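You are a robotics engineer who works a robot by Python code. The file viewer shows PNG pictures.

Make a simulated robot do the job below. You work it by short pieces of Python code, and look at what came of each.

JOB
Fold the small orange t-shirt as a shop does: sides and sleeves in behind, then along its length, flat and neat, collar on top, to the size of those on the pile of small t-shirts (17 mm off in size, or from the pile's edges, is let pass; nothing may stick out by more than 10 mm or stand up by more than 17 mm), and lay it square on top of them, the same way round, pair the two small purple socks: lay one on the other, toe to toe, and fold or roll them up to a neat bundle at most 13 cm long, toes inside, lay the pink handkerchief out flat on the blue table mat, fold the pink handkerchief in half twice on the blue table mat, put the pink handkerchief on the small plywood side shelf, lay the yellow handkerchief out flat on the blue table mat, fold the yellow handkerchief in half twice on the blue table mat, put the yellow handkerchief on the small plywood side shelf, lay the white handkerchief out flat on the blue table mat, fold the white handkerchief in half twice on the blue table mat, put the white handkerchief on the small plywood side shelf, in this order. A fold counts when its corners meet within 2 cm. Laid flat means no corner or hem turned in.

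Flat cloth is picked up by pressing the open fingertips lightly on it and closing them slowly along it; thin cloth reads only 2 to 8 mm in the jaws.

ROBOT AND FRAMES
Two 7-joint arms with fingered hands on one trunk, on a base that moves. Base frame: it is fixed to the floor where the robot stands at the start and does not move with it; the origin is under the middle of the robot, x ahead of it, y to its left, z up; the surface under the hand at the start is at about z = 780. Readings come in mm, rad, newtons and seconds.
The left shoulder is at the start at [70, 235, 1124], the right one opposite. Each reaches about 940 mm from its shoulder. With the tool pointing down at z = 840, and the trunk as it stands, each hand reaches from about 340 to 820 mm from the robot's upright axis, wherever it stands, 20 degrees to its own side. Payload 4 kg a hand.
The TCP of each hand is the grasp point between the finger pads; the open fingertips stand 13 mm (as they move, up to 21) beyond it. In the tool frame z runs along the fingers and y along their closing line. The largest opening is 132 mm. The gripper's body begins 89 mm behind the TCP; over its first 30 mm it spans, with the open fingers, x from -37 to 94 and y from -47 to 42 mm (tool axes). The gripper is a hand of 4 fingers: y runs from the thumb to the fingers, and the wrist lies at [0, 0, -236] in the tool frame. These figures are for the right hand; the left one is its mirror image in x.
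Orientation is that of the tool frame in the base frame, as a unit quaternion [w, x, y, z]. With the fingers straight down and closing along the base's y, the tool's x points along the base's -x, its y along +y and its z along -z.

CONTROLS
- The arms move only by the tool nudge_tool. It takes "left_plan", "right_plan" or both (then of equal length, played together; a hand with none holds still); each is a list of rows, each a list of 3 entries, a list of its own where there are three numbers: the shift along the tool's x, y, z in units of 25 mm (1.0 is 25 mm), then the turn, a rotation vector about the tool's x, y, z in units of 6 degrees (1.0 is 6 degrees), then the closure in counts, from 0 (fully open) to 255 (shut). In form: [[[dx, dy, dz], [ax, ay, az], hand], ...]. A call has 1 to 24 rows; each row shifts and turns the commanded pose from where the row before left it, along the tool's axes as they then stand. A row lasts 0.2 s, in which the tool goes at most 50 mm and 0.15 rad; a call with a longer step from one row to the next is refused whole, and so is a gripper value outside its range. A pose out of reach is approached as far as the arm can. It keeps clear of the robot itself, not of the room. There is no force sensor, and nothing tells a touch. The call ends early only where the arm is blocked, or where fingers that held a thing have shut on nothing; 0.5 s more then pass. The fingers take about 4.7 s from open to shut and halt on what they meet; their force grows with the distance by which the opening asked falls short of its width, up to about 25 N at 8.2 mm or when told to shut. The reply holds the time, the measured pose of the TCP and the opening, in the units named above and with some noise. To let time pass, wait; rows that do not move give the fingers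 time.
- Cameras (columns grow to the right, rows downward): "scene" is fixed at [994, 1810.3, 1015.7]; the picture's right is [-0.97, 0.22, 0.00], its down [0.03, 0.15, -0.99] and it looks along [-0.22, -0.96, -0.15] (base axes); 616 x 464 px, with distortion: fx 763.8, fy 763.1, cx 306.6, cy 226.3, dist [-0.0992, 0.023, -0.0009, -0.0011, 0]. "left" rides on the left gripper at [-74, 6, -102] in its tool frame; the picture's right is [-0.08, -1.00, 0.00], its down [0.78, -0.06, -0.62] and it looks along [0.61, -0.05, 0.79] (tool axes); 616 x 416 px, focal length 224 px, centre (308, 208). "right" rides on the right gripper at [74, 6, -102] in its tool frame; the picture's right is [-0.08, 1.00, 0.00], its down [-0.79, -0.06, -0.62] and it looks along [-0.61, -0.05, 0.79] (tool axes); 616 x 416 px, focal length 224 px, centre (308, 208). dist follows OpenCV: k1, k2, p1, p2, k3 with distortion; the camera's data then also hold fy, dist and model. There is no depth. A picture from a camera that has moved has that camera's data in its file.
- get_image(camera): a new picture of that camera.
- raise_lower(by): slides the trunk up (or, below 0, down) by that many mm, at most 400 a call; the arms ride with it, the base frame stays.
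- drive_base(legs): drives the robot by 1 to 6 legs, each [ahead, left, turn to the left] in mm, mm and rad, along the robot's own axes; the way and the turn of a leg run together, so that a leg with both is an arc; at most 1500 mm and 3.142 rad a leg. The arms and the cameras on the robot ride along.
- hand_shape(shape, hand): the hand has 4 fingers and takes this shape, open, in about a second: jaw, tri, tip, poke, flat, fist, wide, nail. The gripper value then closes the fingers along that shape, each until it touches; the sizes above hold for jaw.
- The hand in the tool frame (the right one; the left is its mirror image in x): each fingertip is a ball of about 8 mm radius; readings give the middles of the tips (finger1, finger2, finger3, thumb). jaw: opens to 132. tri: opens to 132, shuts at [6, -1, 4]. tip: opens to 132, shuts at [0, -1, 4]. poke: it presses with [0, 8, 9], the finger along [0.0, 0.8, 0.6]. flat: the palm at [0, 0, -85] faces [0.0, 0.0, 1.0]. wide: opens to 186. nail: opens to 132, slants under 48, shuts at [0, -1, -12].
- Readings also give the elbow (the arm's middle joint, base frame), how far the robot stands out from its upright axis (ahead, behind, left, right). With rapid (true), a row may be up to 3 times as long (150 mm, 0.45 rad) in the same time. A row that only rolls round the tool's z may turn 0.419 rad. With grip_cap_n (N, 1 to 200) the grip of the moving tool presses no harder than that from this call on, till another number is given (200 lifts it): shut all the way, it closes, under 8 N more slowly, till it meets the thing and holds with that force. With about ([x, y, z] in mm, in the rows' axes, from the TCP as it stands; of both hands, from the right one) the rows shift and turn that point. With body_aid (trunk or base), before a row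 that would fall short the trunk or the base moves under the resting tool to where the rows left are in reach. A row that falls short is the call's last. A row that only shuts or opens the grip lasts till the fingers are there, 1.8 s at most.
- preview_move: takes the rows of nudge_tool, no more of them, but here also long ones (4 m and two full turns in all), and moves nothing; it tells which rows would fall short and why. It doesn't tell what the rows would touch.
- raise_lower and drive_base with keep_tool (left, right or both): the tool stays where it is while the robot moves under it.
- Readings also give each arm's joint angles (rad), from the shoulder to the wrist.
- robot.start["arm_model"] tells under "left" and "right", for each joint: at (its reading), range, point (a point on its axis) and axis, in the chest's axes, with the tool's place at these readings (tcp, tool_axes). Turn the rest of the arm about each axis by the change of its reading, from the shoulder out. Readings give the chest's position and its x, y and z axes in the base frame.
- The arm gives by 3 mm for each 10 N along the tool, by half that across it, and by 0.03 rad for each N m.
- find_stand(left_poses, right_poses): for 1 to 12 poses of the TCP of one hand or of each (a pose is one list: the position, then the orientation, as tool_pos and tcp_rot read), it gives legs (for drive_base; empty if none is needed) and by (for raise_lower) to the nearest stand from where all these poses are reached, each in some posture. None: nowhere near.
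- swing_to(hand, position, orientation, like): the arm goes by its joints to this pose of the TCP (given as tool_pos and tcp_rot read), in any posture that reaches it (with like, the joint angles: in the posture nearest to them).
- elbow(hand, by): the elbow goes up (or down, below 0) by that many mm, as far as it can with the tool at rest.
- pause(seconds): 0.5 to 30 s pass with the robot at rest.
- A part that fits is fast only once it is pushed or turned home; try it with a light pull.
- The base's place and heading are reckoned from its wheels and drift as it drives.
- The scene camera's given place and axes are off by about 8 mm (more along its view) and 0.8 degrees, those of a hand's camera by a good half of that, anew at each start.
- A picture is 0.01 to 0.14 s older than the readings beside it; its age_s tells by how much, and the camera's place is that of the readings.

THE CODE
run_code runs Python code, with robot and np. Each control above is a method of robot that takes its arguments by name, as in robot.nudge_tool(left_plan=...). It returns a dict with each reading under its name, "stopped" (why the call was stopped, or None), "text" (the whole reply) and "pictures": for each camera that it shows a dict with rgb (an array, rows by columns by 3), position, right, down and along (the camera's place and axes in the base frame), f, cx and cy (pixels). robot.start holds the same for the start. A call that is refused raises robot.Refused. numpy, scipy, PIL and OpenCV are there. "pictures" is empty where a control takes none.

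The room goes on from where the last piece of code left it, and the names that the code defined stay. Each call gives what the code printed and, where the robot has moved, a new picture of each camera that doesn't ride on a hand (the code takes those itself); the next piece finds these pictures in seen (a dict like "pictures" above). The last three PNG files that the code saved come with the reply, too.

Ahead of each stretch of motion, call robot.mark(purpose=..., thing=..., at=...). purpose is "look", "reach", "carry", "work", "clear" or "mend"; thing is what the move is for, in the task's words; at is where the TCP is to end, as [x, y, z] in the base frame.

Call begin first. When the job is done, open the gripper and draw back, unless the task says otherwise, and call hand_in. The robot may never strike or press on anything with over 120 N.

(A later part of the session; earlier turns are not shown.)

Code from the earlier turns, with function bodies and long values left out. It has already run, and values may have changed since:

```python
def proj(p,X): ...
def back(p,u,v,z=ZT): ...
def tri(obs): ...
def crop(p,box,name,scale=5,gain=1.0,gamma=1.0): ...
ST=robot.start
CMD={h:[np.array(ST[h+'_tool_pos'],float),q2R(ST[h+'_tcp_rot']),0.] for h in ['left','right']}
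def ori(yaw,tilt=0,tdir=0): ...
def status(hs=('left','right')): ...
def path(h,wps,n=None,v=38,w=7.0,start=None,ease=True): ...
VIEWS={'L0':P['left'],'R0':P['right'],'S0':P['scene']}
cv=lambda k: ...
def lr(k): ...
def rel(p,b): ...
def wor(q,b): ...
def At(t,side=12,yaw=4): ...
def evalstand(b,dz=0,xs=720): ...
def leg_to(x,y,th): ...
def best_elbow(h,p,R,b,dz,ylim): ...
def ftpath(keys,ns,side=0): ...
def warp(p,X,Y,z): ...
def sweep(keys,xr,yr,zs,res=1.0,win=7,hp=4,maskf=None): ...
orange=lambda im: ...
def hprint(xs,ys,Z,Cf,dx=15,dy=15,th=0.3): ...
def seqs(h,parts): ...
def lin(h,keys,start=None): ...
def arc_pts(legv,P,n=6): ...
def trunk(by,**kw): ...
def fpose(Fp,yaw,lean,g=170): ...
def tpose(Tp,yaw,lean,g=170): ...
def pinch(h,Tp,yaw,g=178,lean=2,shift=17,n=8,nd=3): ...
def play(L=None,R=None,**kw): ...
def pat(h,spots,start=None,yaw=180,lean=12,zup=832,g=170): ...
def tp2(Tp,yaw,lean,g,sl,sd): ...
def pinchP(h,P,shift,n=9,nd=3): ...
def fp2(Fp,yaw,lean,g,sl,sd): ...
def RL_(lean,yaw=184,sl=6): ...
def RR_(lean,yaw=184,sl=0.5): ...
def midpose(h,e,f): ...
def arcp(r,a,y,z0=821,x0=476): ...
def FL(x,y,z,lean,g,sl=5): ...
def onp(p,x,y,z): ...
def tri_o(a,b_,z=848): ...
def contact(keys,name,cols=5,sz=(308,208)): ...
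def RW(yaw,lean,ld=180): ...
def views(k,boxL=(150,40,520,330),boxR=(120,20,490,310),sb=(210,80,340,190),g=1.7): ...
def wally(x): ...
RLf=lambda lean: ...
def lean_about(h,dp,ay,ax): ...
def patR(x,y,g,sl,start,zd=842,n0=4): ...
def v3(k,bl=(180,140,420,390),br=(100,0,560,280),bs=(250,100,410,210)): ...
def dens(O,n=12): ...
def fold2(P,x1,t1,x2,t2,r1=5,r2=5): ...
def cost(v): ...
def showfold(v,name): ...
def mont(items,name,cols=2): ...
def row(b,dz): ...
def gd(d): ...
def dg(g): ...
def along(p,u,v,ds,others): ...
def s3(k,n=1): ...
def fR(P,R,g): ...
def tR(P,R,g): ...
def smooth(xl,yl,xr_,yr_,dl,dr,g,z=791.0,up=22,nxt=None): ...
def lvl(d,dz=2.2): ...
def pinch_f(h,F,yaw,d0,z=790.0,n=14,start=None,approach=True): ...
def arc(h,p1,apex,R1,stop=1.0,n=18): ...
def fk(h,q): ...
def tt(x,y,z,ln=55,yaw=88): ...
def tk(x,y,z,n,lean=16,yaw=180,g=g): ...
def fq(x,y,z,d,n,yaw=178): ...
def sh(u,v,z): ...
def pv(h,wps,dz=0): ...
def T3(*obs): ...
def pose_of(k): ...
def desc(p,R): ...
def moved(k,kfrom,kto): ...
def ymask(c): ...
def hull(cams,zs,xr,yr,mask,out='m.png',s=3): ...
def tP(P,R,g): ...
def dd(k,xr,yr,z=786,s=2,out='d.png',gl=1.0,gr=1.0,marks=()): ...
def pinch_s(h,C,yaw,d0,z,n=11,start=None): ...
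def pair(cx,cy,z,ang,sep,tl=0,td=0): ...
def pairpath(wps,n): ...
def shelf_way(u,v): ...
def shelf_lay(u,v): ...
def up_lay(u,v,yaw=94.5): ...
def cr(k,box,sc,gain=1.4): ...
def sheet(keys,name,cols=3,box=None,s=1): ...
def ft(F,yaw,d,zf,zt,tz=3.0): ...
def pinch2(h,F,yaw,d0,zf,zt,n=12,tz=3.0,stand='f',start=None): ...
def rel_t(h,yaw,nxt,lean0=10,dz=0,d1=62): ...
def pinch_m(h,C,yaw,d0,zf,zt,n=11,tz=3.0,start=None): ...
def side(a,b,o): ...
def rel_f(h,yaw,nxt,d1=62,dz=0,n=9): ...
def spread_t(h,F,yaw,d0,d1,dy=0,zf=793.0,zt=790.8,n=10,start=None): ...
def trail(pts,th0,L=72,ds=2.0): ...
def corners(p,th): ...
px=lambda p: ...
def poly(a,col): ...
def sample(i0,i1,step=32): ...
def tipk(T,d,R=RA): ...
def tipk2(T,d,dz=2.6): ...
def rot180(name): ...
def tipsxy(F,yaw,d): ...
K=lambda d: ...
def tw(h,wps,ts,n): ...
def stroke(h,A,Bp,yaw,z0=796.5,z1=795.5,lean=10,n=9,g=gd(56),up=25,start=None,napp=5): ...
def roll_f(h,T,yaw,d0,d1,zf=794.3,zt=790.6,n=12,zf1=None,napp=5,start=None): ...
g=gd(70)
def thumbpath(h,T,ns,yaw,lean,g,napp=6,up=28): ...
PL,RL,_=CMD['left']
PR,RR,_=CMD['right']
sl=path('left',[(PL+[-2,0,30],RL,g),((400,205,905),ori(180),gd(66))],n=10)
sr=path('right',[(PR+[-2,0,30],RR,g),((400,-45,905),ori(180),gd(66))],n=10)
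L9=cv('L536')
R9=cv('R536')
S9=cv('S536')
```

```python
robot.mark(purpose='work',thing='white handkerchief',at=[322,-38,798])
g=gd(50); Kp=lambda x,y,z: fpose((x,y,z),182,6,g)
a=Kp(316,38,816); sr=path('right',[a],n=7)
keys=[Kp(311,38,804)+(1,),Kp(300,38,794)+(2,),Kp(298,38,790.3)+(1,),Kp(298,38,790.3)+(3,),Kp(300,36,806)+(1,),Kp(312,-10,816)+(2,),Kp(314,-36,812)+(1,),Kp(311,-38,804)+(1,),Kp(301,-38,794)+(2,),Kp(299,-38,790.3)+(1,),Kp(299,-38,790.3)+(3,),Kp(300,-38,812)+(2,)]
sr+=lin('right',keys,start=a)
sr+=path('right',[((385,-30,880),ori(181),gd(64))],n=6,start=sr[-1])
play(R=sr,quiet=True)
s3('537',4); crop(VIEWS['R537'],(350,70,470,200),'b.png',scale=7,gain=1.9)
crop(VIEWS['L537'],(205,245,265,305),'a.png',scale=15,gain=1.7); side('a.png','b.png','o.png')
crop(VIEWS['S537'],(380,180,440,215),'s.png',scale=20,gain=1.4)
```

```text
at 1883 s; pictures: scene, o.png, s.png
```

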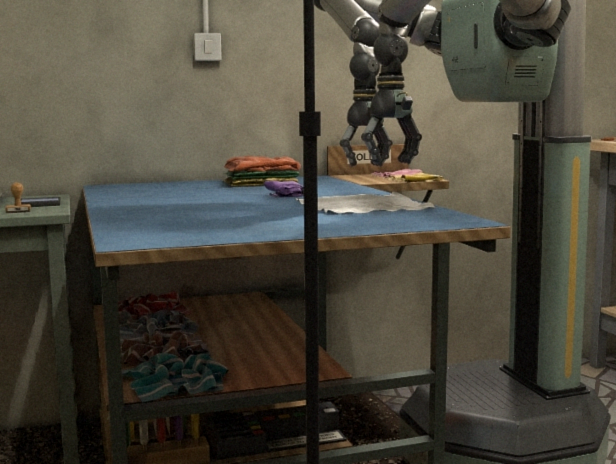

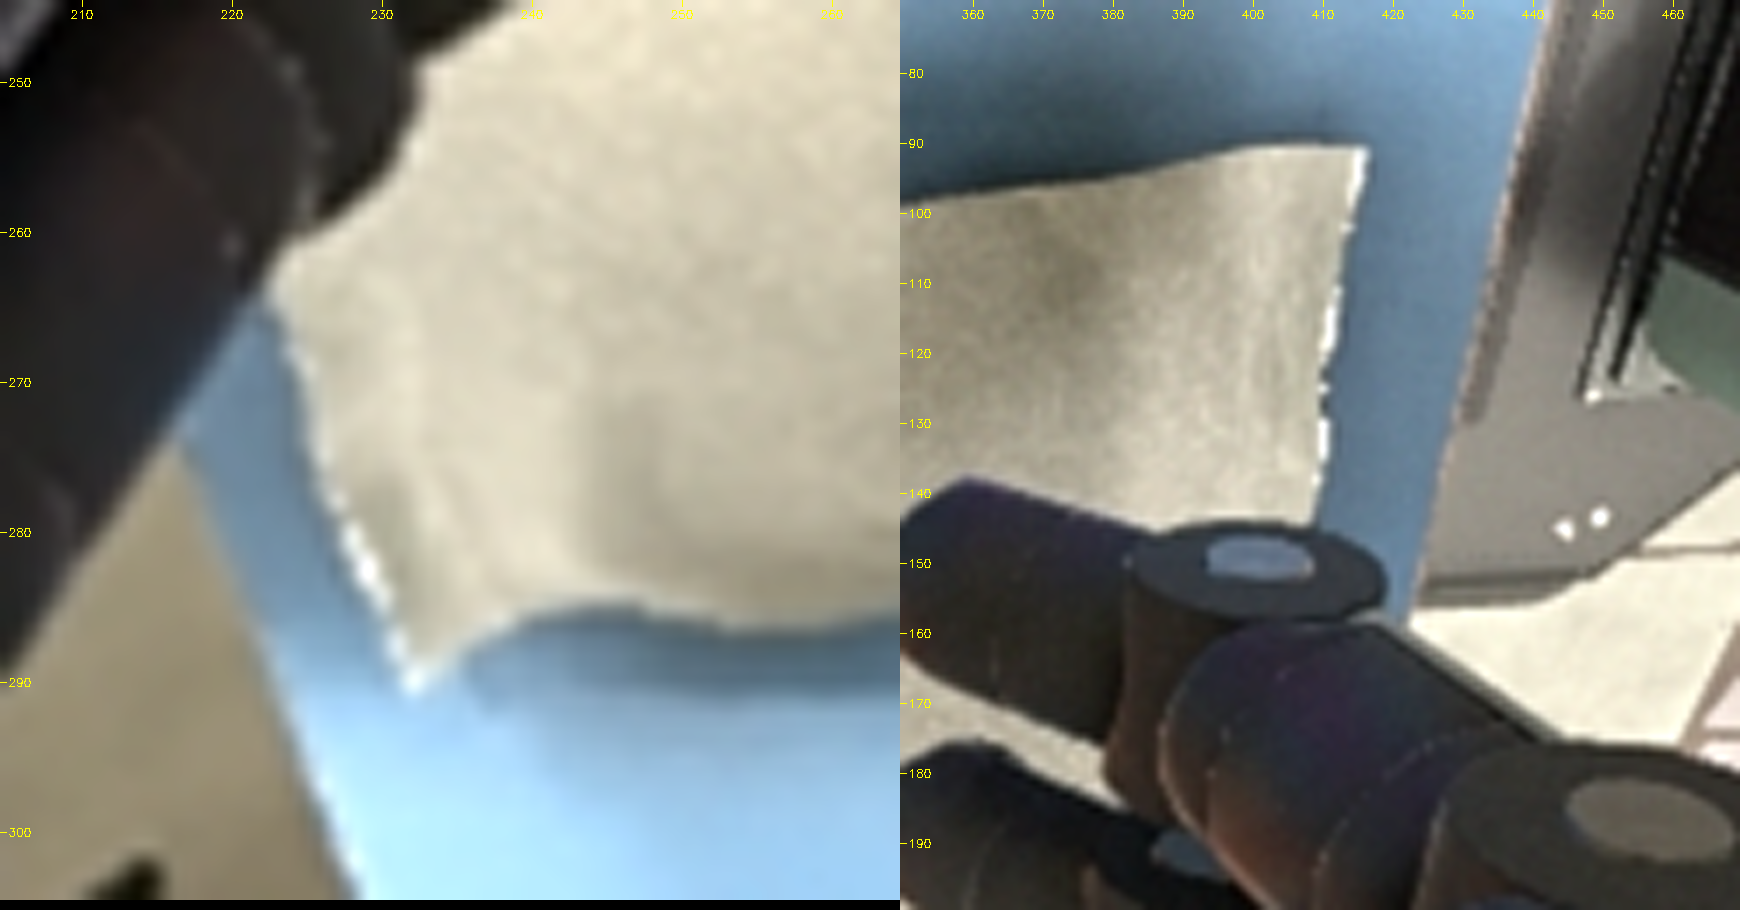

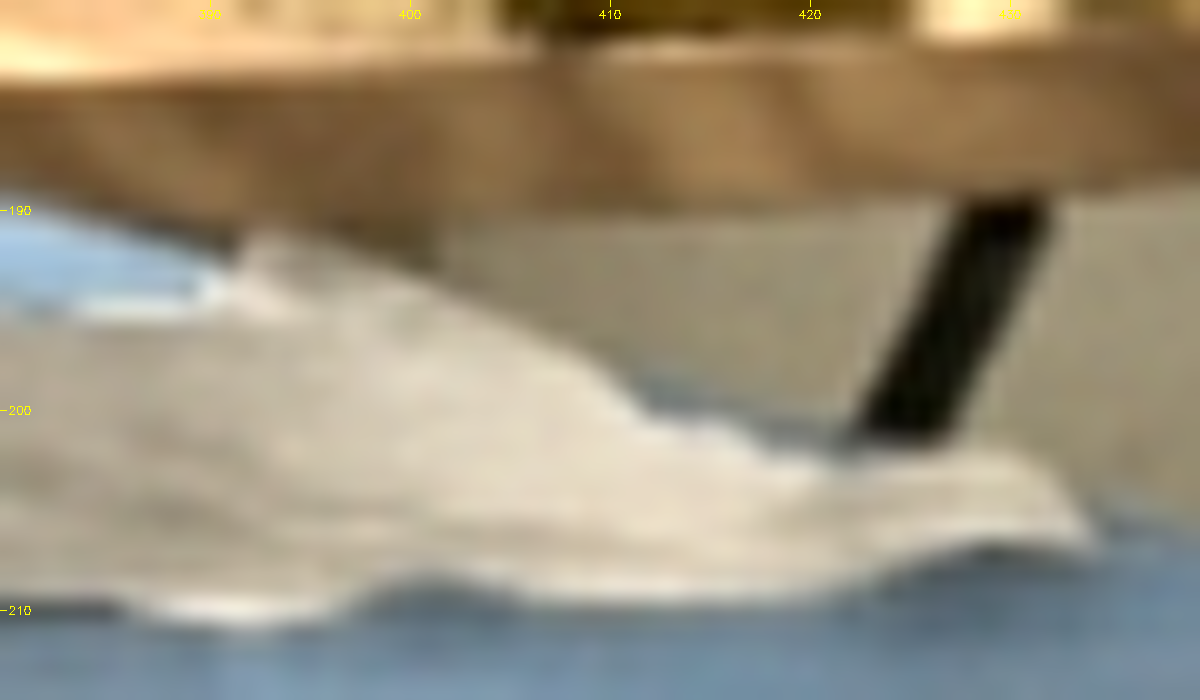

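```python
robot.pause(seconds=1.0)
robot.mark(purpose='reach',thing='white handkerchief',at=[418,182,796])
CL=(417.7,182); CR=(428,-26)
sl=pinch_m('left',CL,182.6,64,790.6,790.0,n=12); sr=pinch_m('right',CR,182.6,64,790.2,789.8,n=12)
n=max(len(sl),len(sr)); print(len(sl),len(sr))
sl=[tuple(CMD['left'])]*(n-len(sl))+sl; sr=[tuple(CMD['right'])]*(n-len(sr))+sr
play(L=sl,R=sr,quiet=True,grip_cap_n=11); status()
s3('538',1); lr('538')
```

```text
25 25
left pos [416.7 182.3 796. ] err [-0.8  0.3  1.3] rot err deg [ 0.1  0.1 -0.2] w 3.5 g 255.0 
   q [1.782, 0.483, -2.185, 2.0, -1.038, 0.054, -0.112] elbow [367.1, 413.8, 1260.0] 
   tips [[-22.8, 4.1, 2.6], [0.9, 11.3, 5.2], [23.5, 6.7, 4.9], [0.2, -6.3, 0.7]]
right pos [427.8 -25.2 795.9] err [0.1 0.8 1.5] rot err deg [ 0.1 -0.2 -0.1] w 4.9 g 255.0 
   q [1.791, 0.265, -2.18, 1.916, -0.983, 0.099, 0.012] elbow [411.1, -261.0, 1268.1] 
   tips [[22.5, 4.5, 3.2], [0.1, 11.6, 5.0], [-23.1, 6.7, 4.1], [-0.3, -5.4, 0.9]]
t 1890.5 base [-7.8, 25.6, 0.033] chest [9.1, 28.1, 1212.1] stopped None
at 1890 s; pictures: scene, lr.png
```

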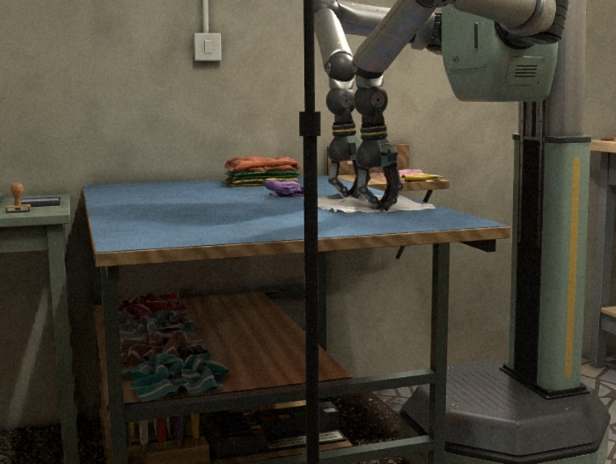

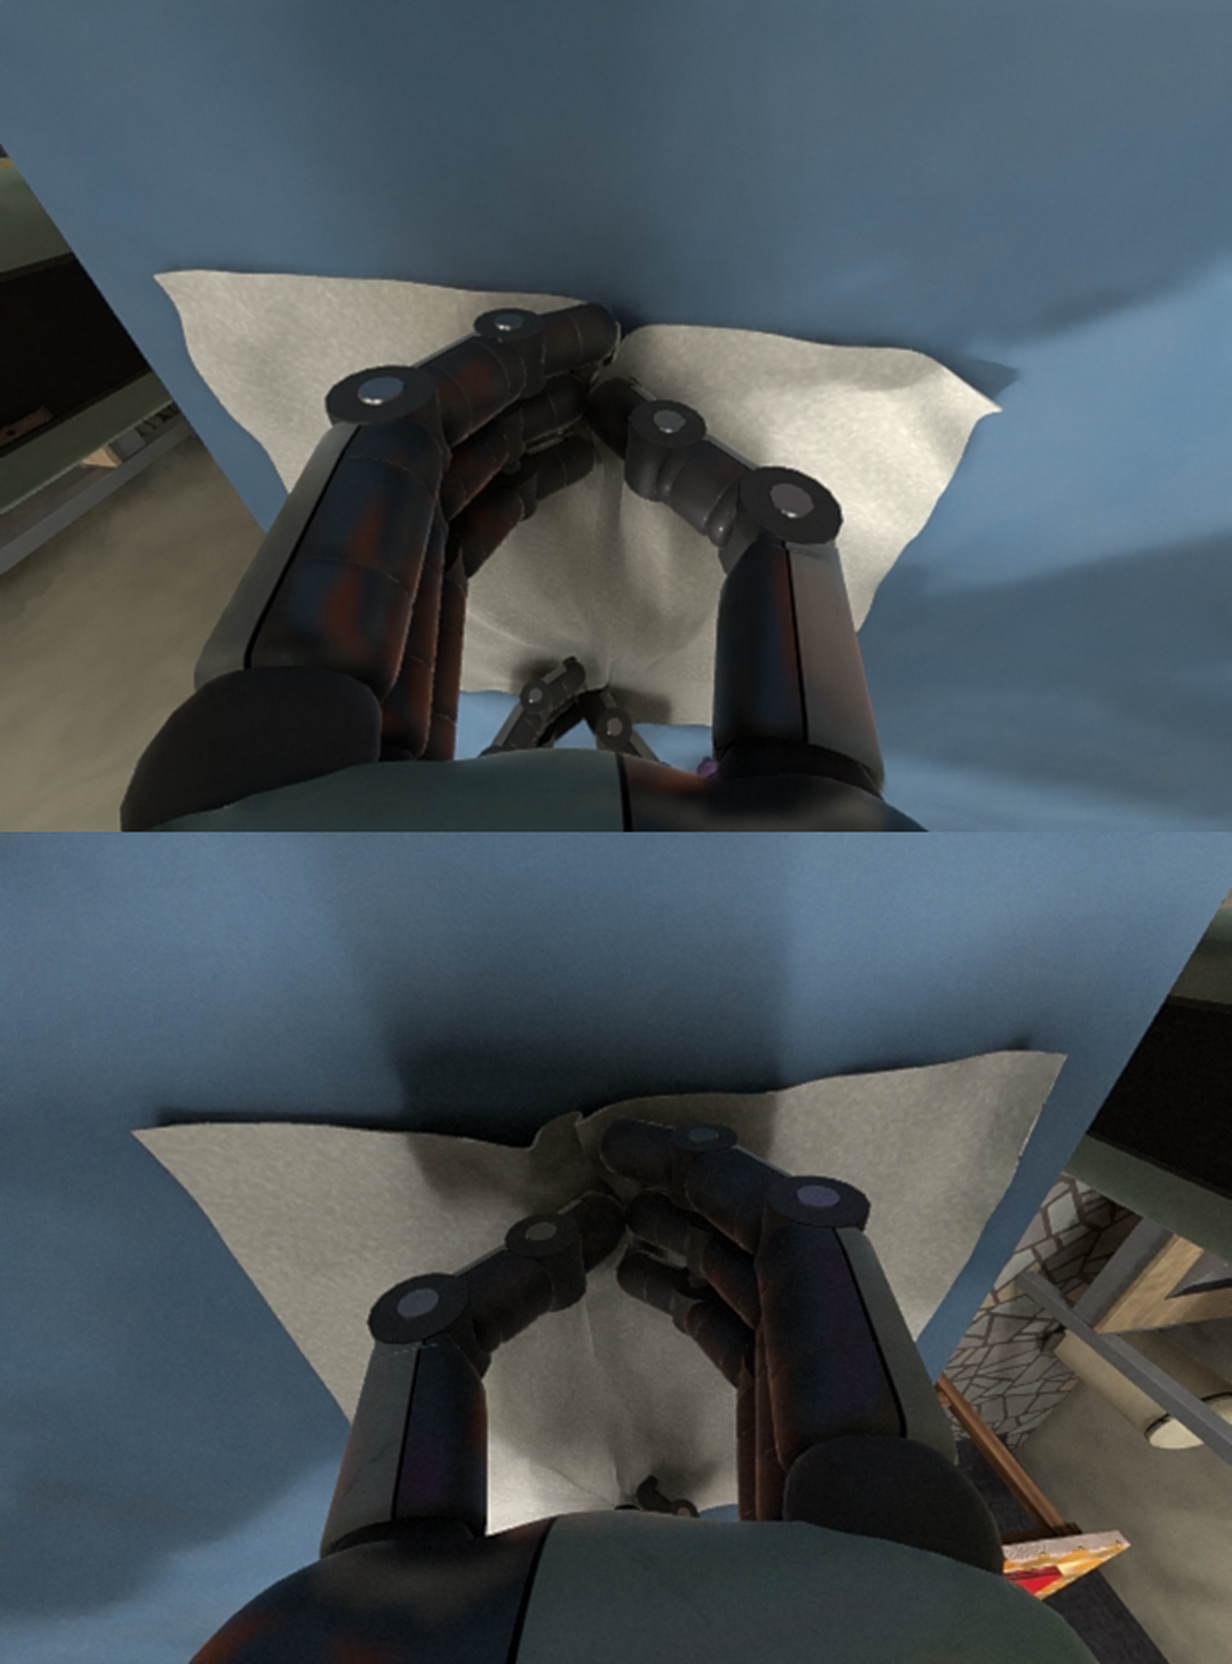

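```python
s3('538',3)
L9=cv('L538');R9=cv('R538')
print(back(L9,77,137,788),back(L9,500,205,794),back(R9,66,150,789),back(R9,533,112,794))
crop(VIEWS['L538'],(240,135,370,300),'a.png',scale=6,gain=2.6)
crop(VIEWS['R538'],(240,125,370,290),'b.png',scale=6,gain=2.6); side('a.png','b.png','o.png')
crop(VIEWS['S538'],(310,170,450,225),'s.png',scale=10,gain=1.4)
```

```text
[287.5 199.9 788. ] [521.8 201.6 794. ] [544.6 -56.8 789. ] [310.6 -66.2 794. ]
at 1890 s; pictures: o.png, s.png
```

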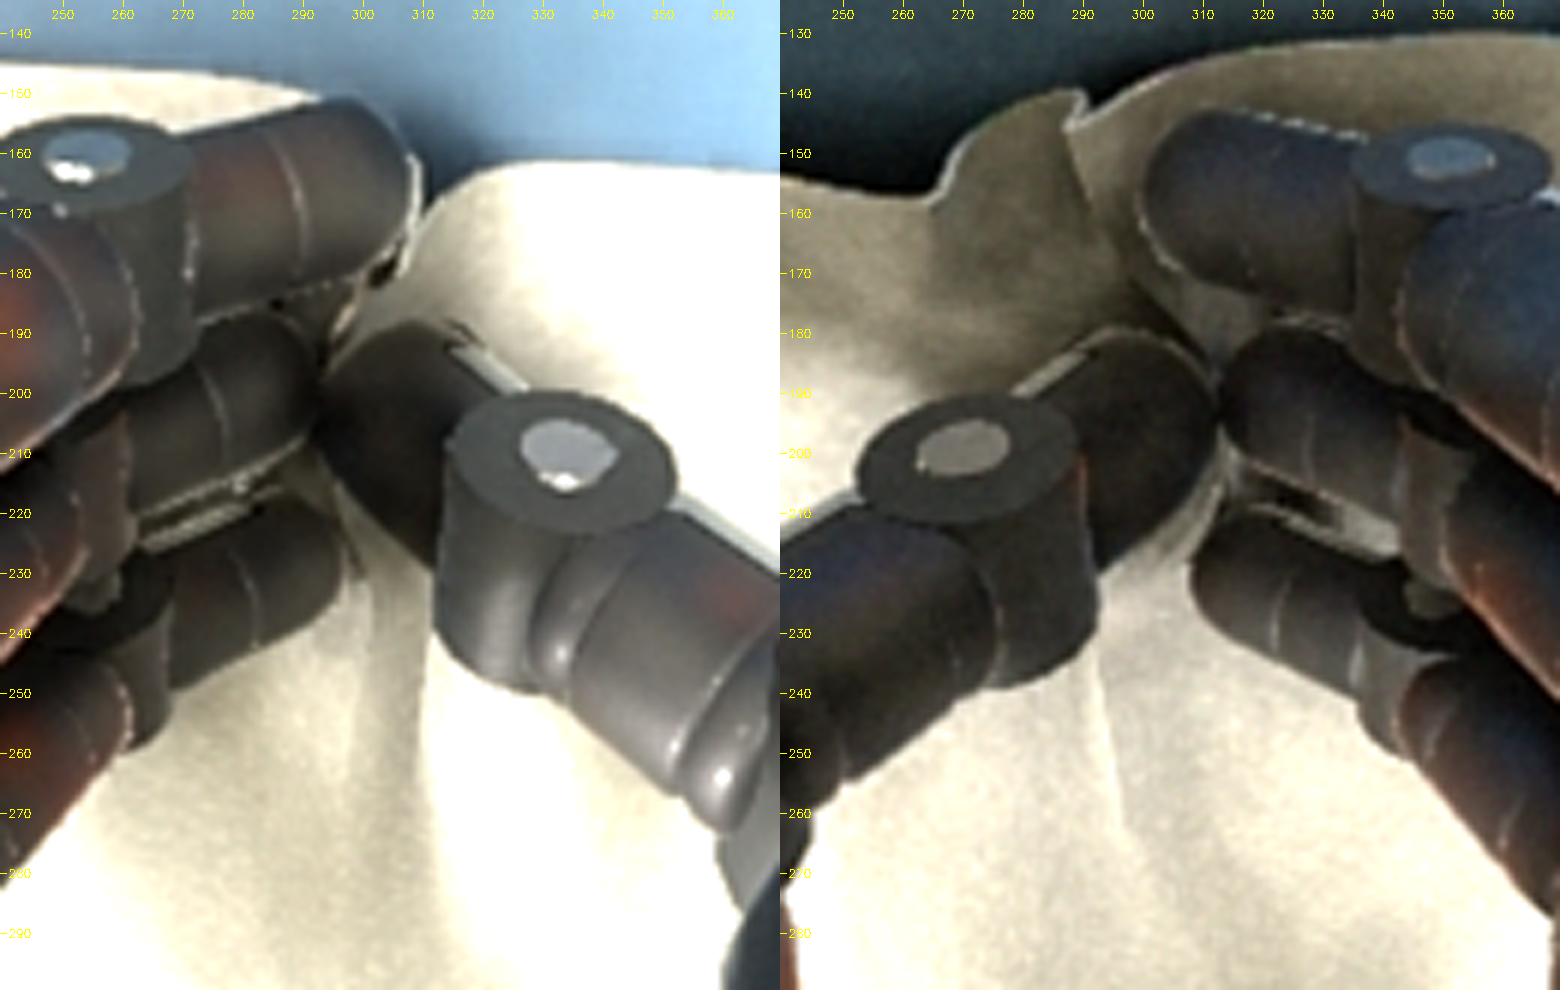

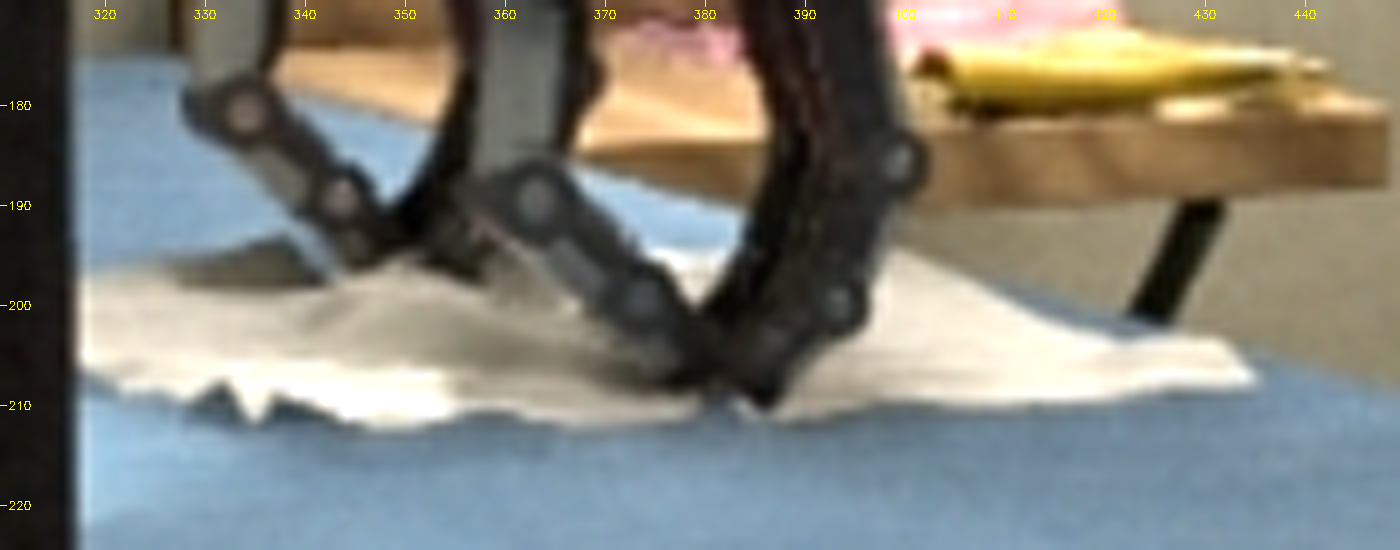

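```python
robot.mark(purpose='work',thing='white handkerchief',at=[418,182,822])
PL,RL,_=CMD['left']; PR,RR,_=CMD['right']
play(L=lin('left',[(PL+[0,0,27],RL,255,4)]),R=lin('right',[(PR+[0,0,27],RR,255,4)]),quiet=True)
s3('539',2); lr('539'); crop(VIEWS['S539'],(310,170,450,225),'s.png',scale=10,gain=1.4); print(ST['left_width'],ST['right_width'])
```

```text
0.0 1.4
at 1893 s; pictures: scene, lr.png, s.png
```

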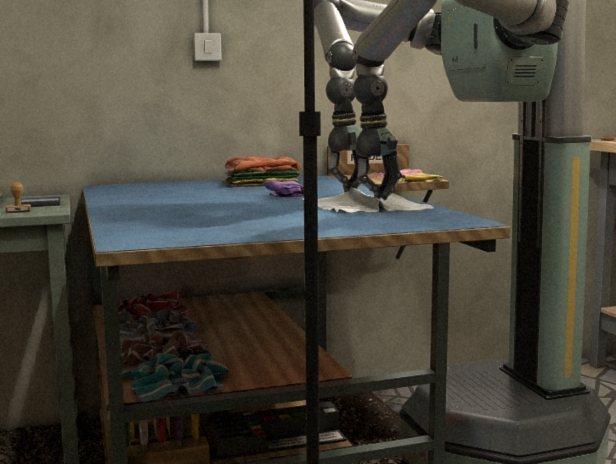

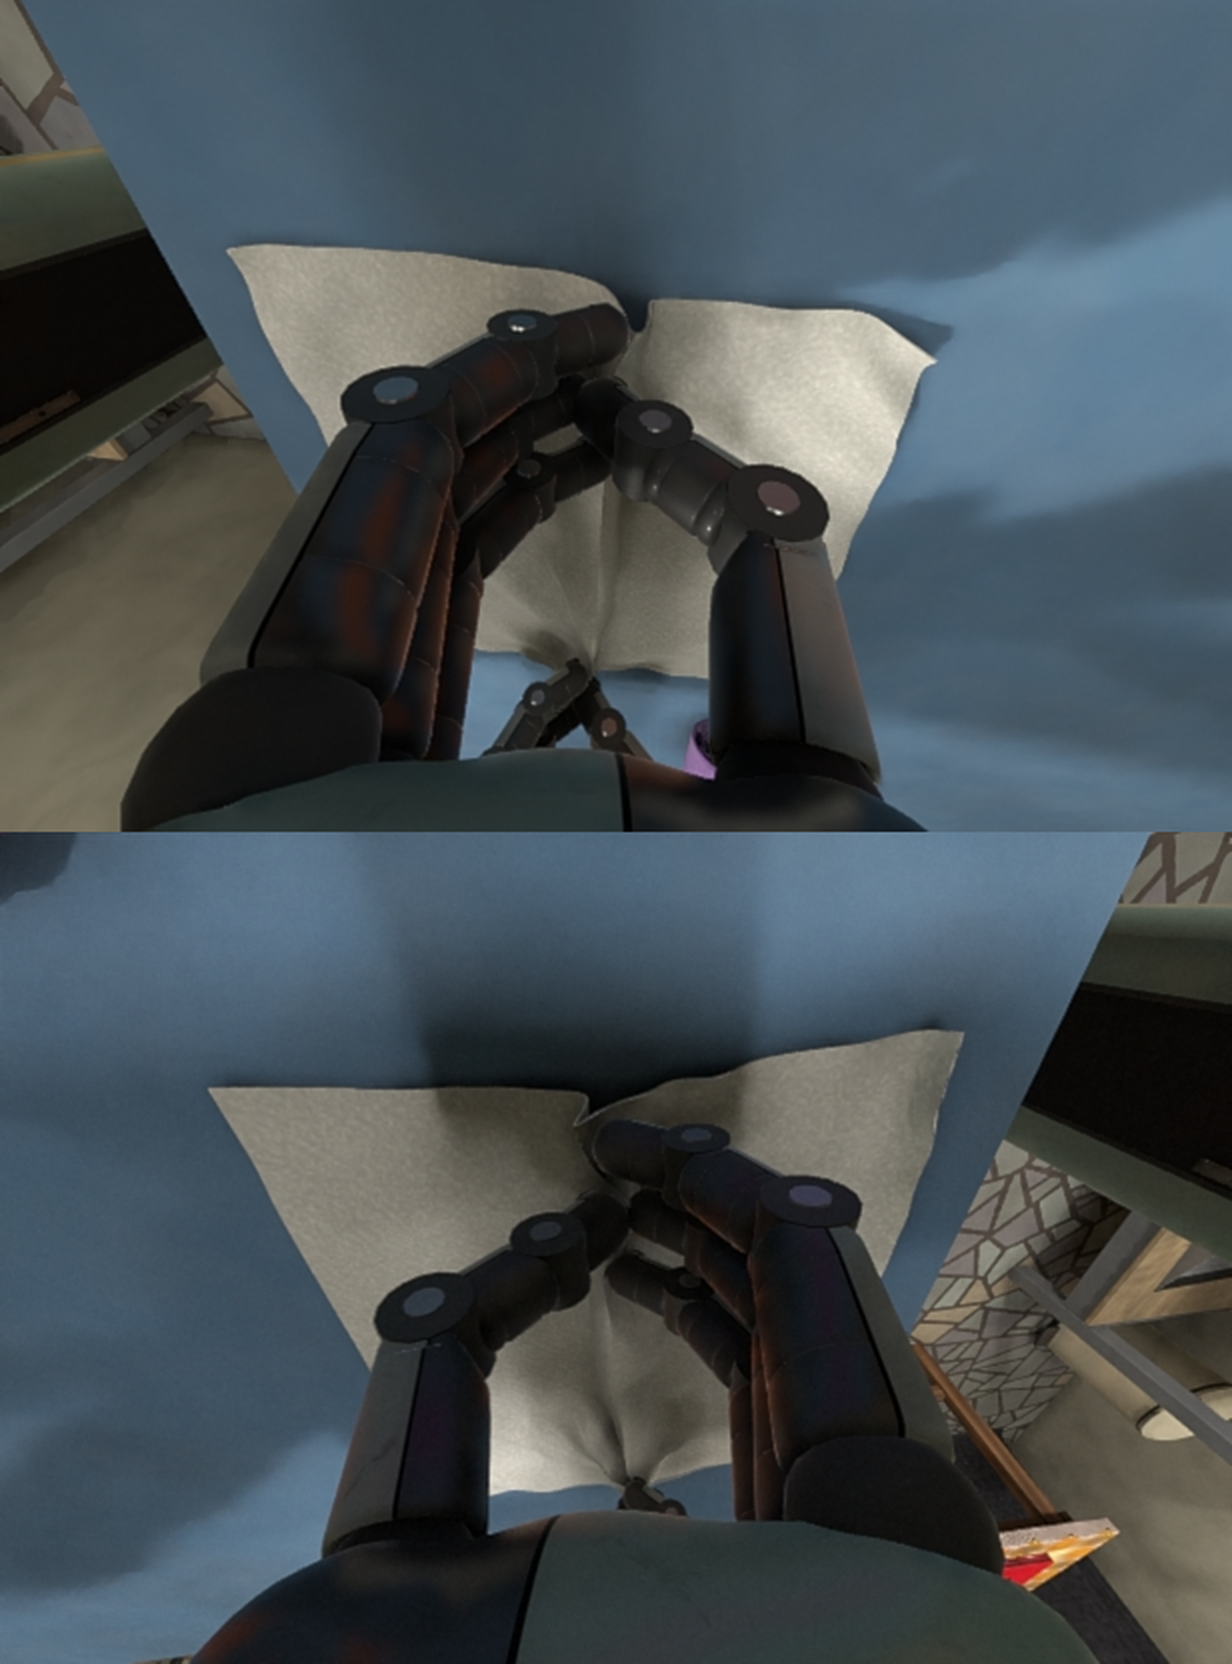

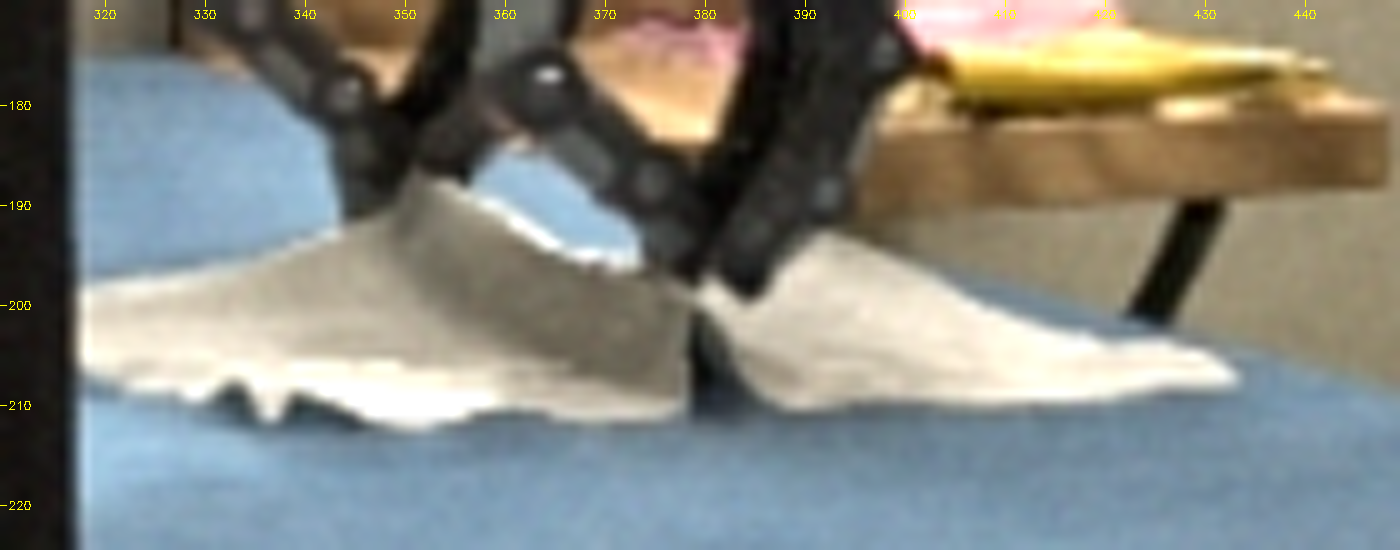

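```python
robot.mark(purpose='mend',thing='white handkerchief',at=[410,182,824])
play(L=lin('left',[((410,182,826),ori(182.6),gd(56),6)]),R=lin('right',[((427,-26,826),ori(182.6),gd(52),6)]),quiet=True)
s3('540',3); lr('540'); dd('540',(250,610),(-90,270),z=787,s=2,gl=1.3,gr=1.3); crop(VIEWS['S540'],(310,170,450,225),'s.png',scale=10,gain=1.4)
```

```text
at 1895 s; pictures: scene, lr.png, d.png, s.png
```

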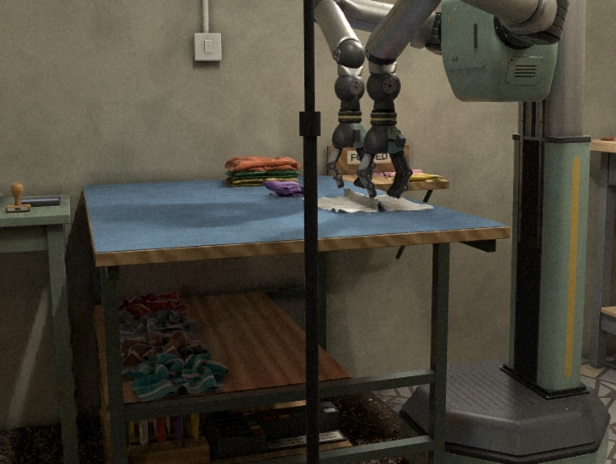

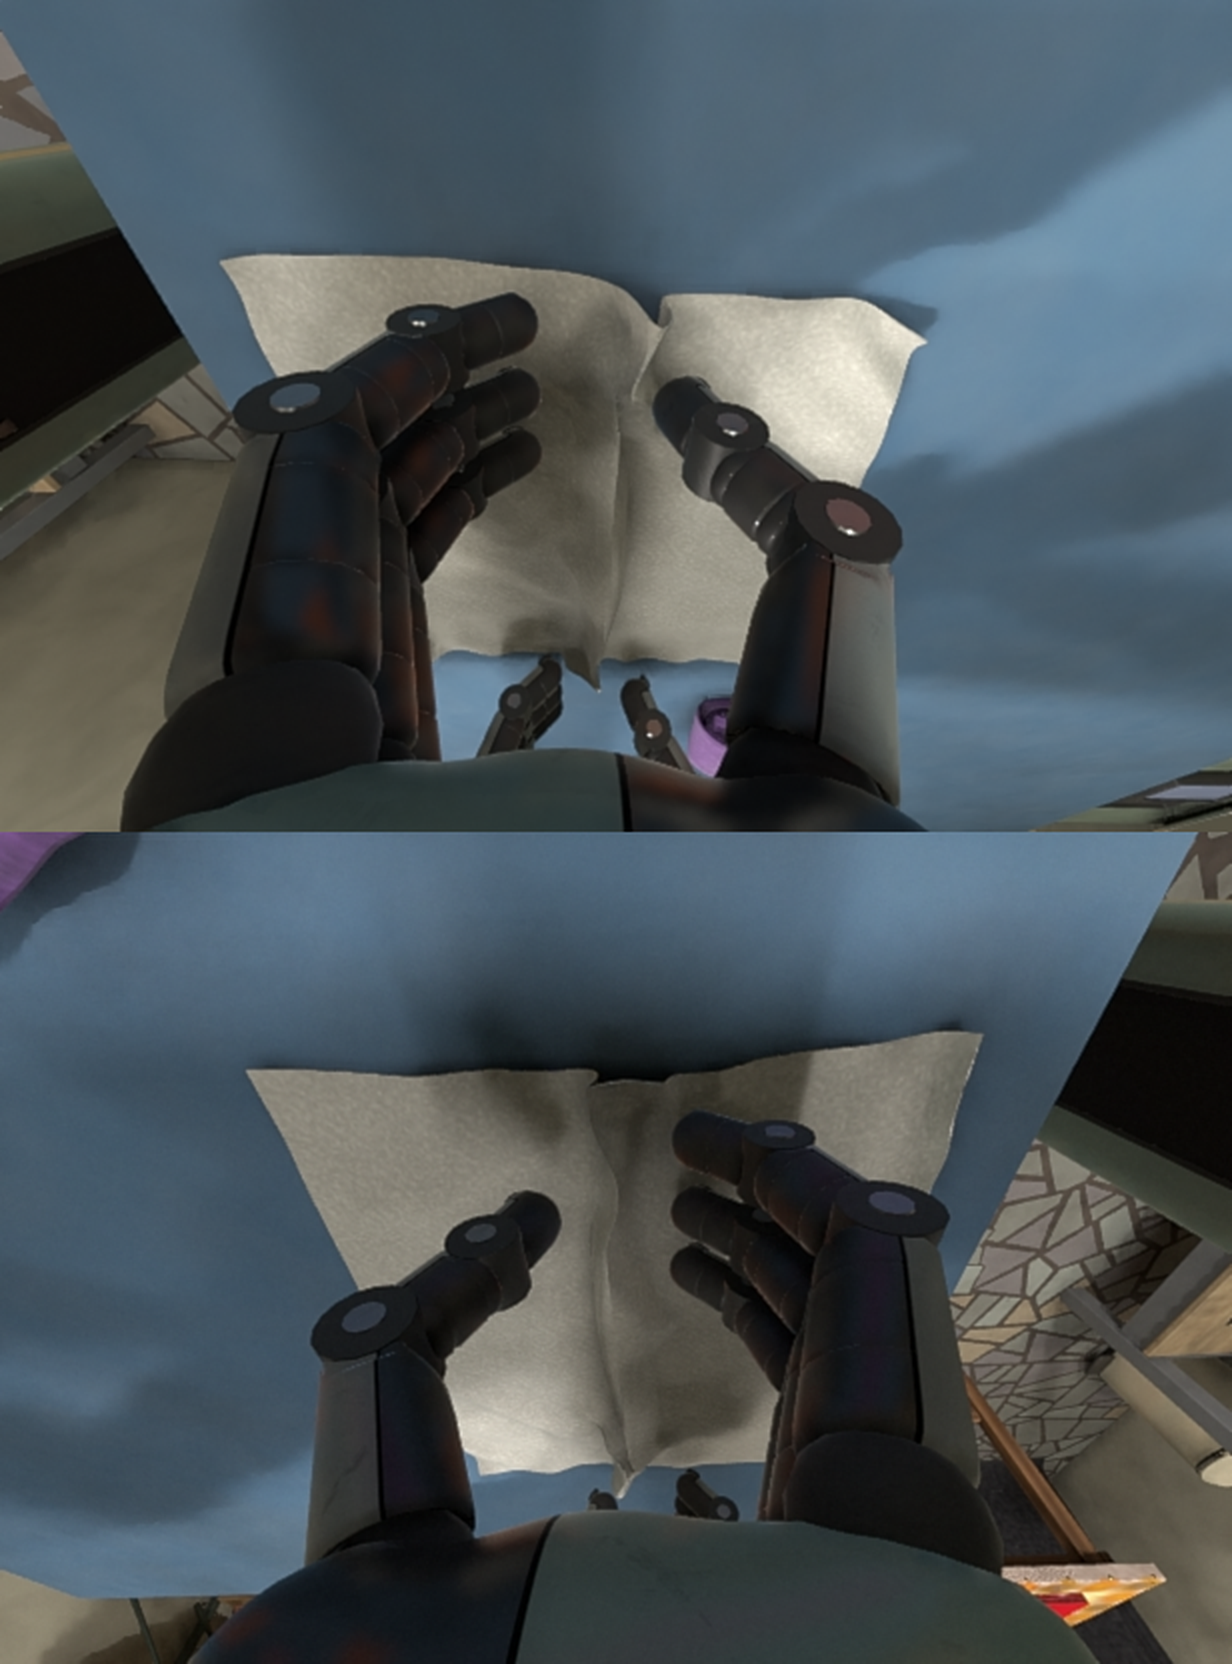

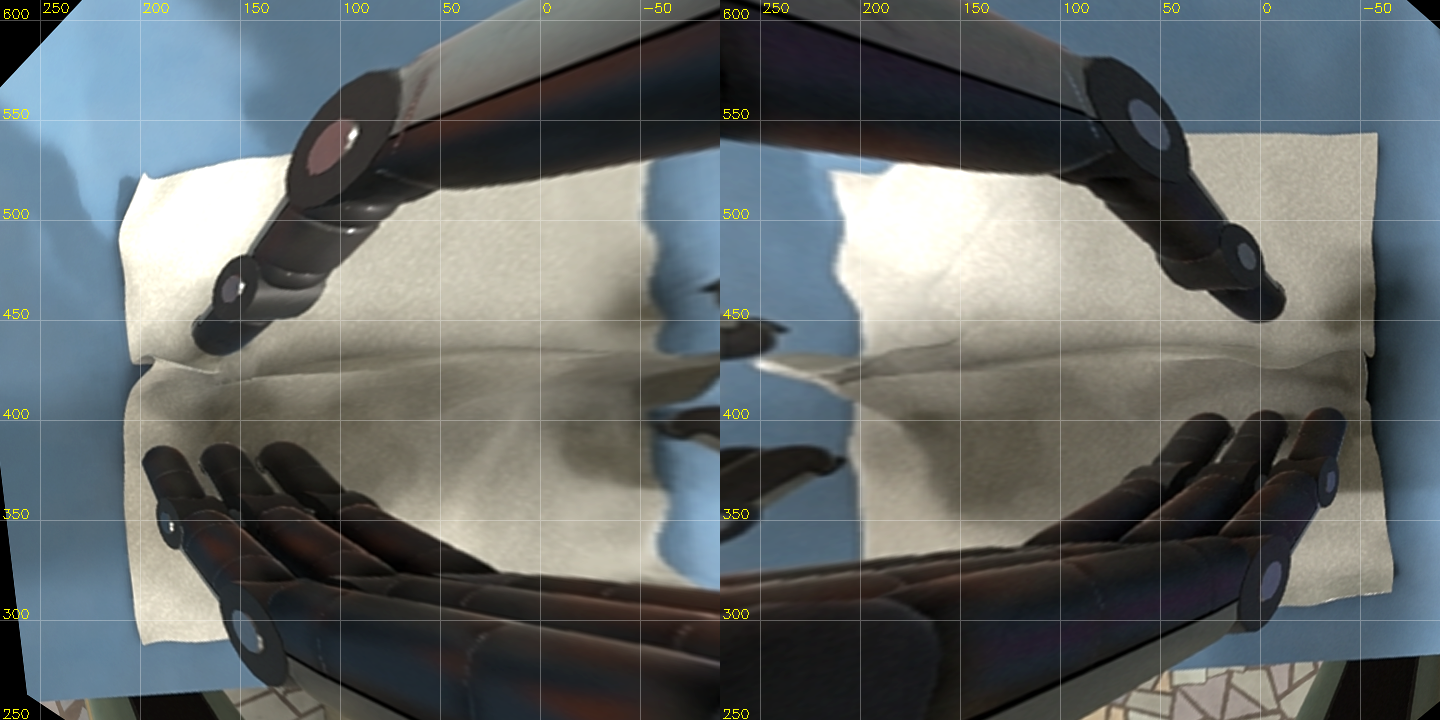

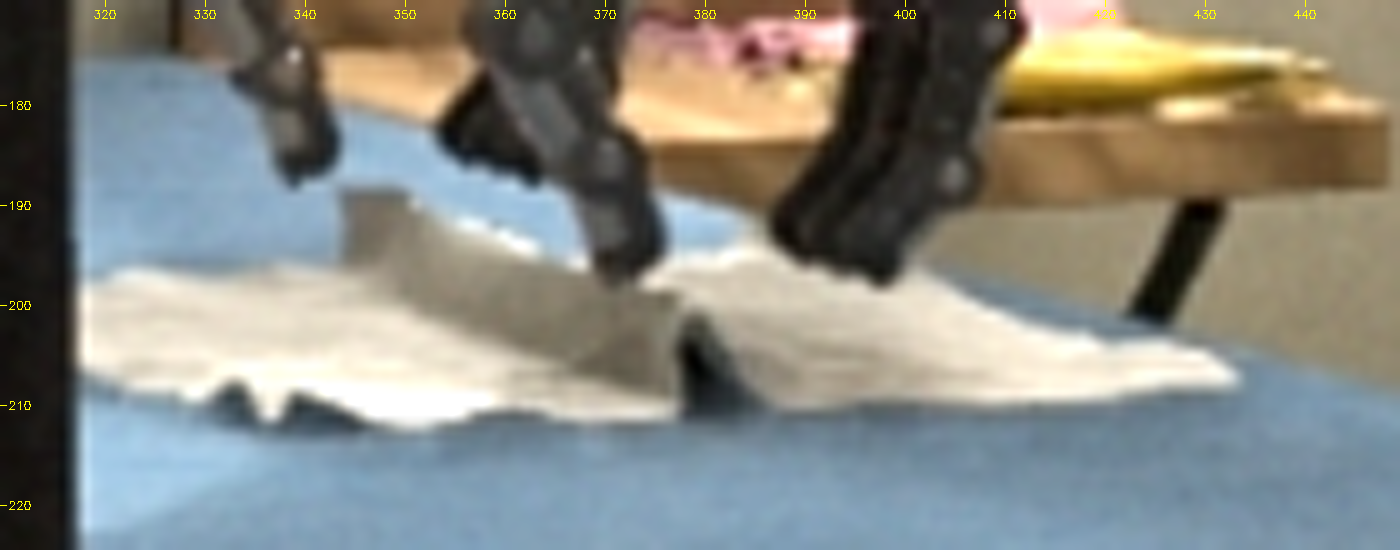

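```python
robot.mark(purpose='work',thing='white handkerchief',at=[406,181,795])
def repinch(h,C,yaw,d0,zf,zt,n=11,tz=3.0):
    e=np.array([np.cos(np.radians(yaw)),np.sin(np.radians(yaw))]); C=np.array(C[:2],float)
    K=lambda d,up=0: ft(C+e*d/2,yaw,d,zf+up,zt+up,tz)
    keys=[K(d0,24)+(2,),K(d0,7)+(2,),K(d0)+(2,),K(d0)+(1,)]+[K(d0+(18-d0)*i/n)+(1,) for i in range(1,n+1)]
    keys.append(keys[-1][:3]+(3,)); return lin(h,keys)
play(L=repinch('left',(406.5,181),182.6,61,790.0,789.6),R=repinch('right',(426.5,-28),182.6,54,790.0,789.6),quiet=True,grip_cap_n=11)
s3('541',2); lr('541'); dd('541',(250,610),(-90,270),z=787,s=2,gl=1.3,gr=1.3); print(ST['left_width'],ST['right_width'])
```

```text
7.3 2.8
at 1900 s; pictures: scene, lr.png, d.png
```

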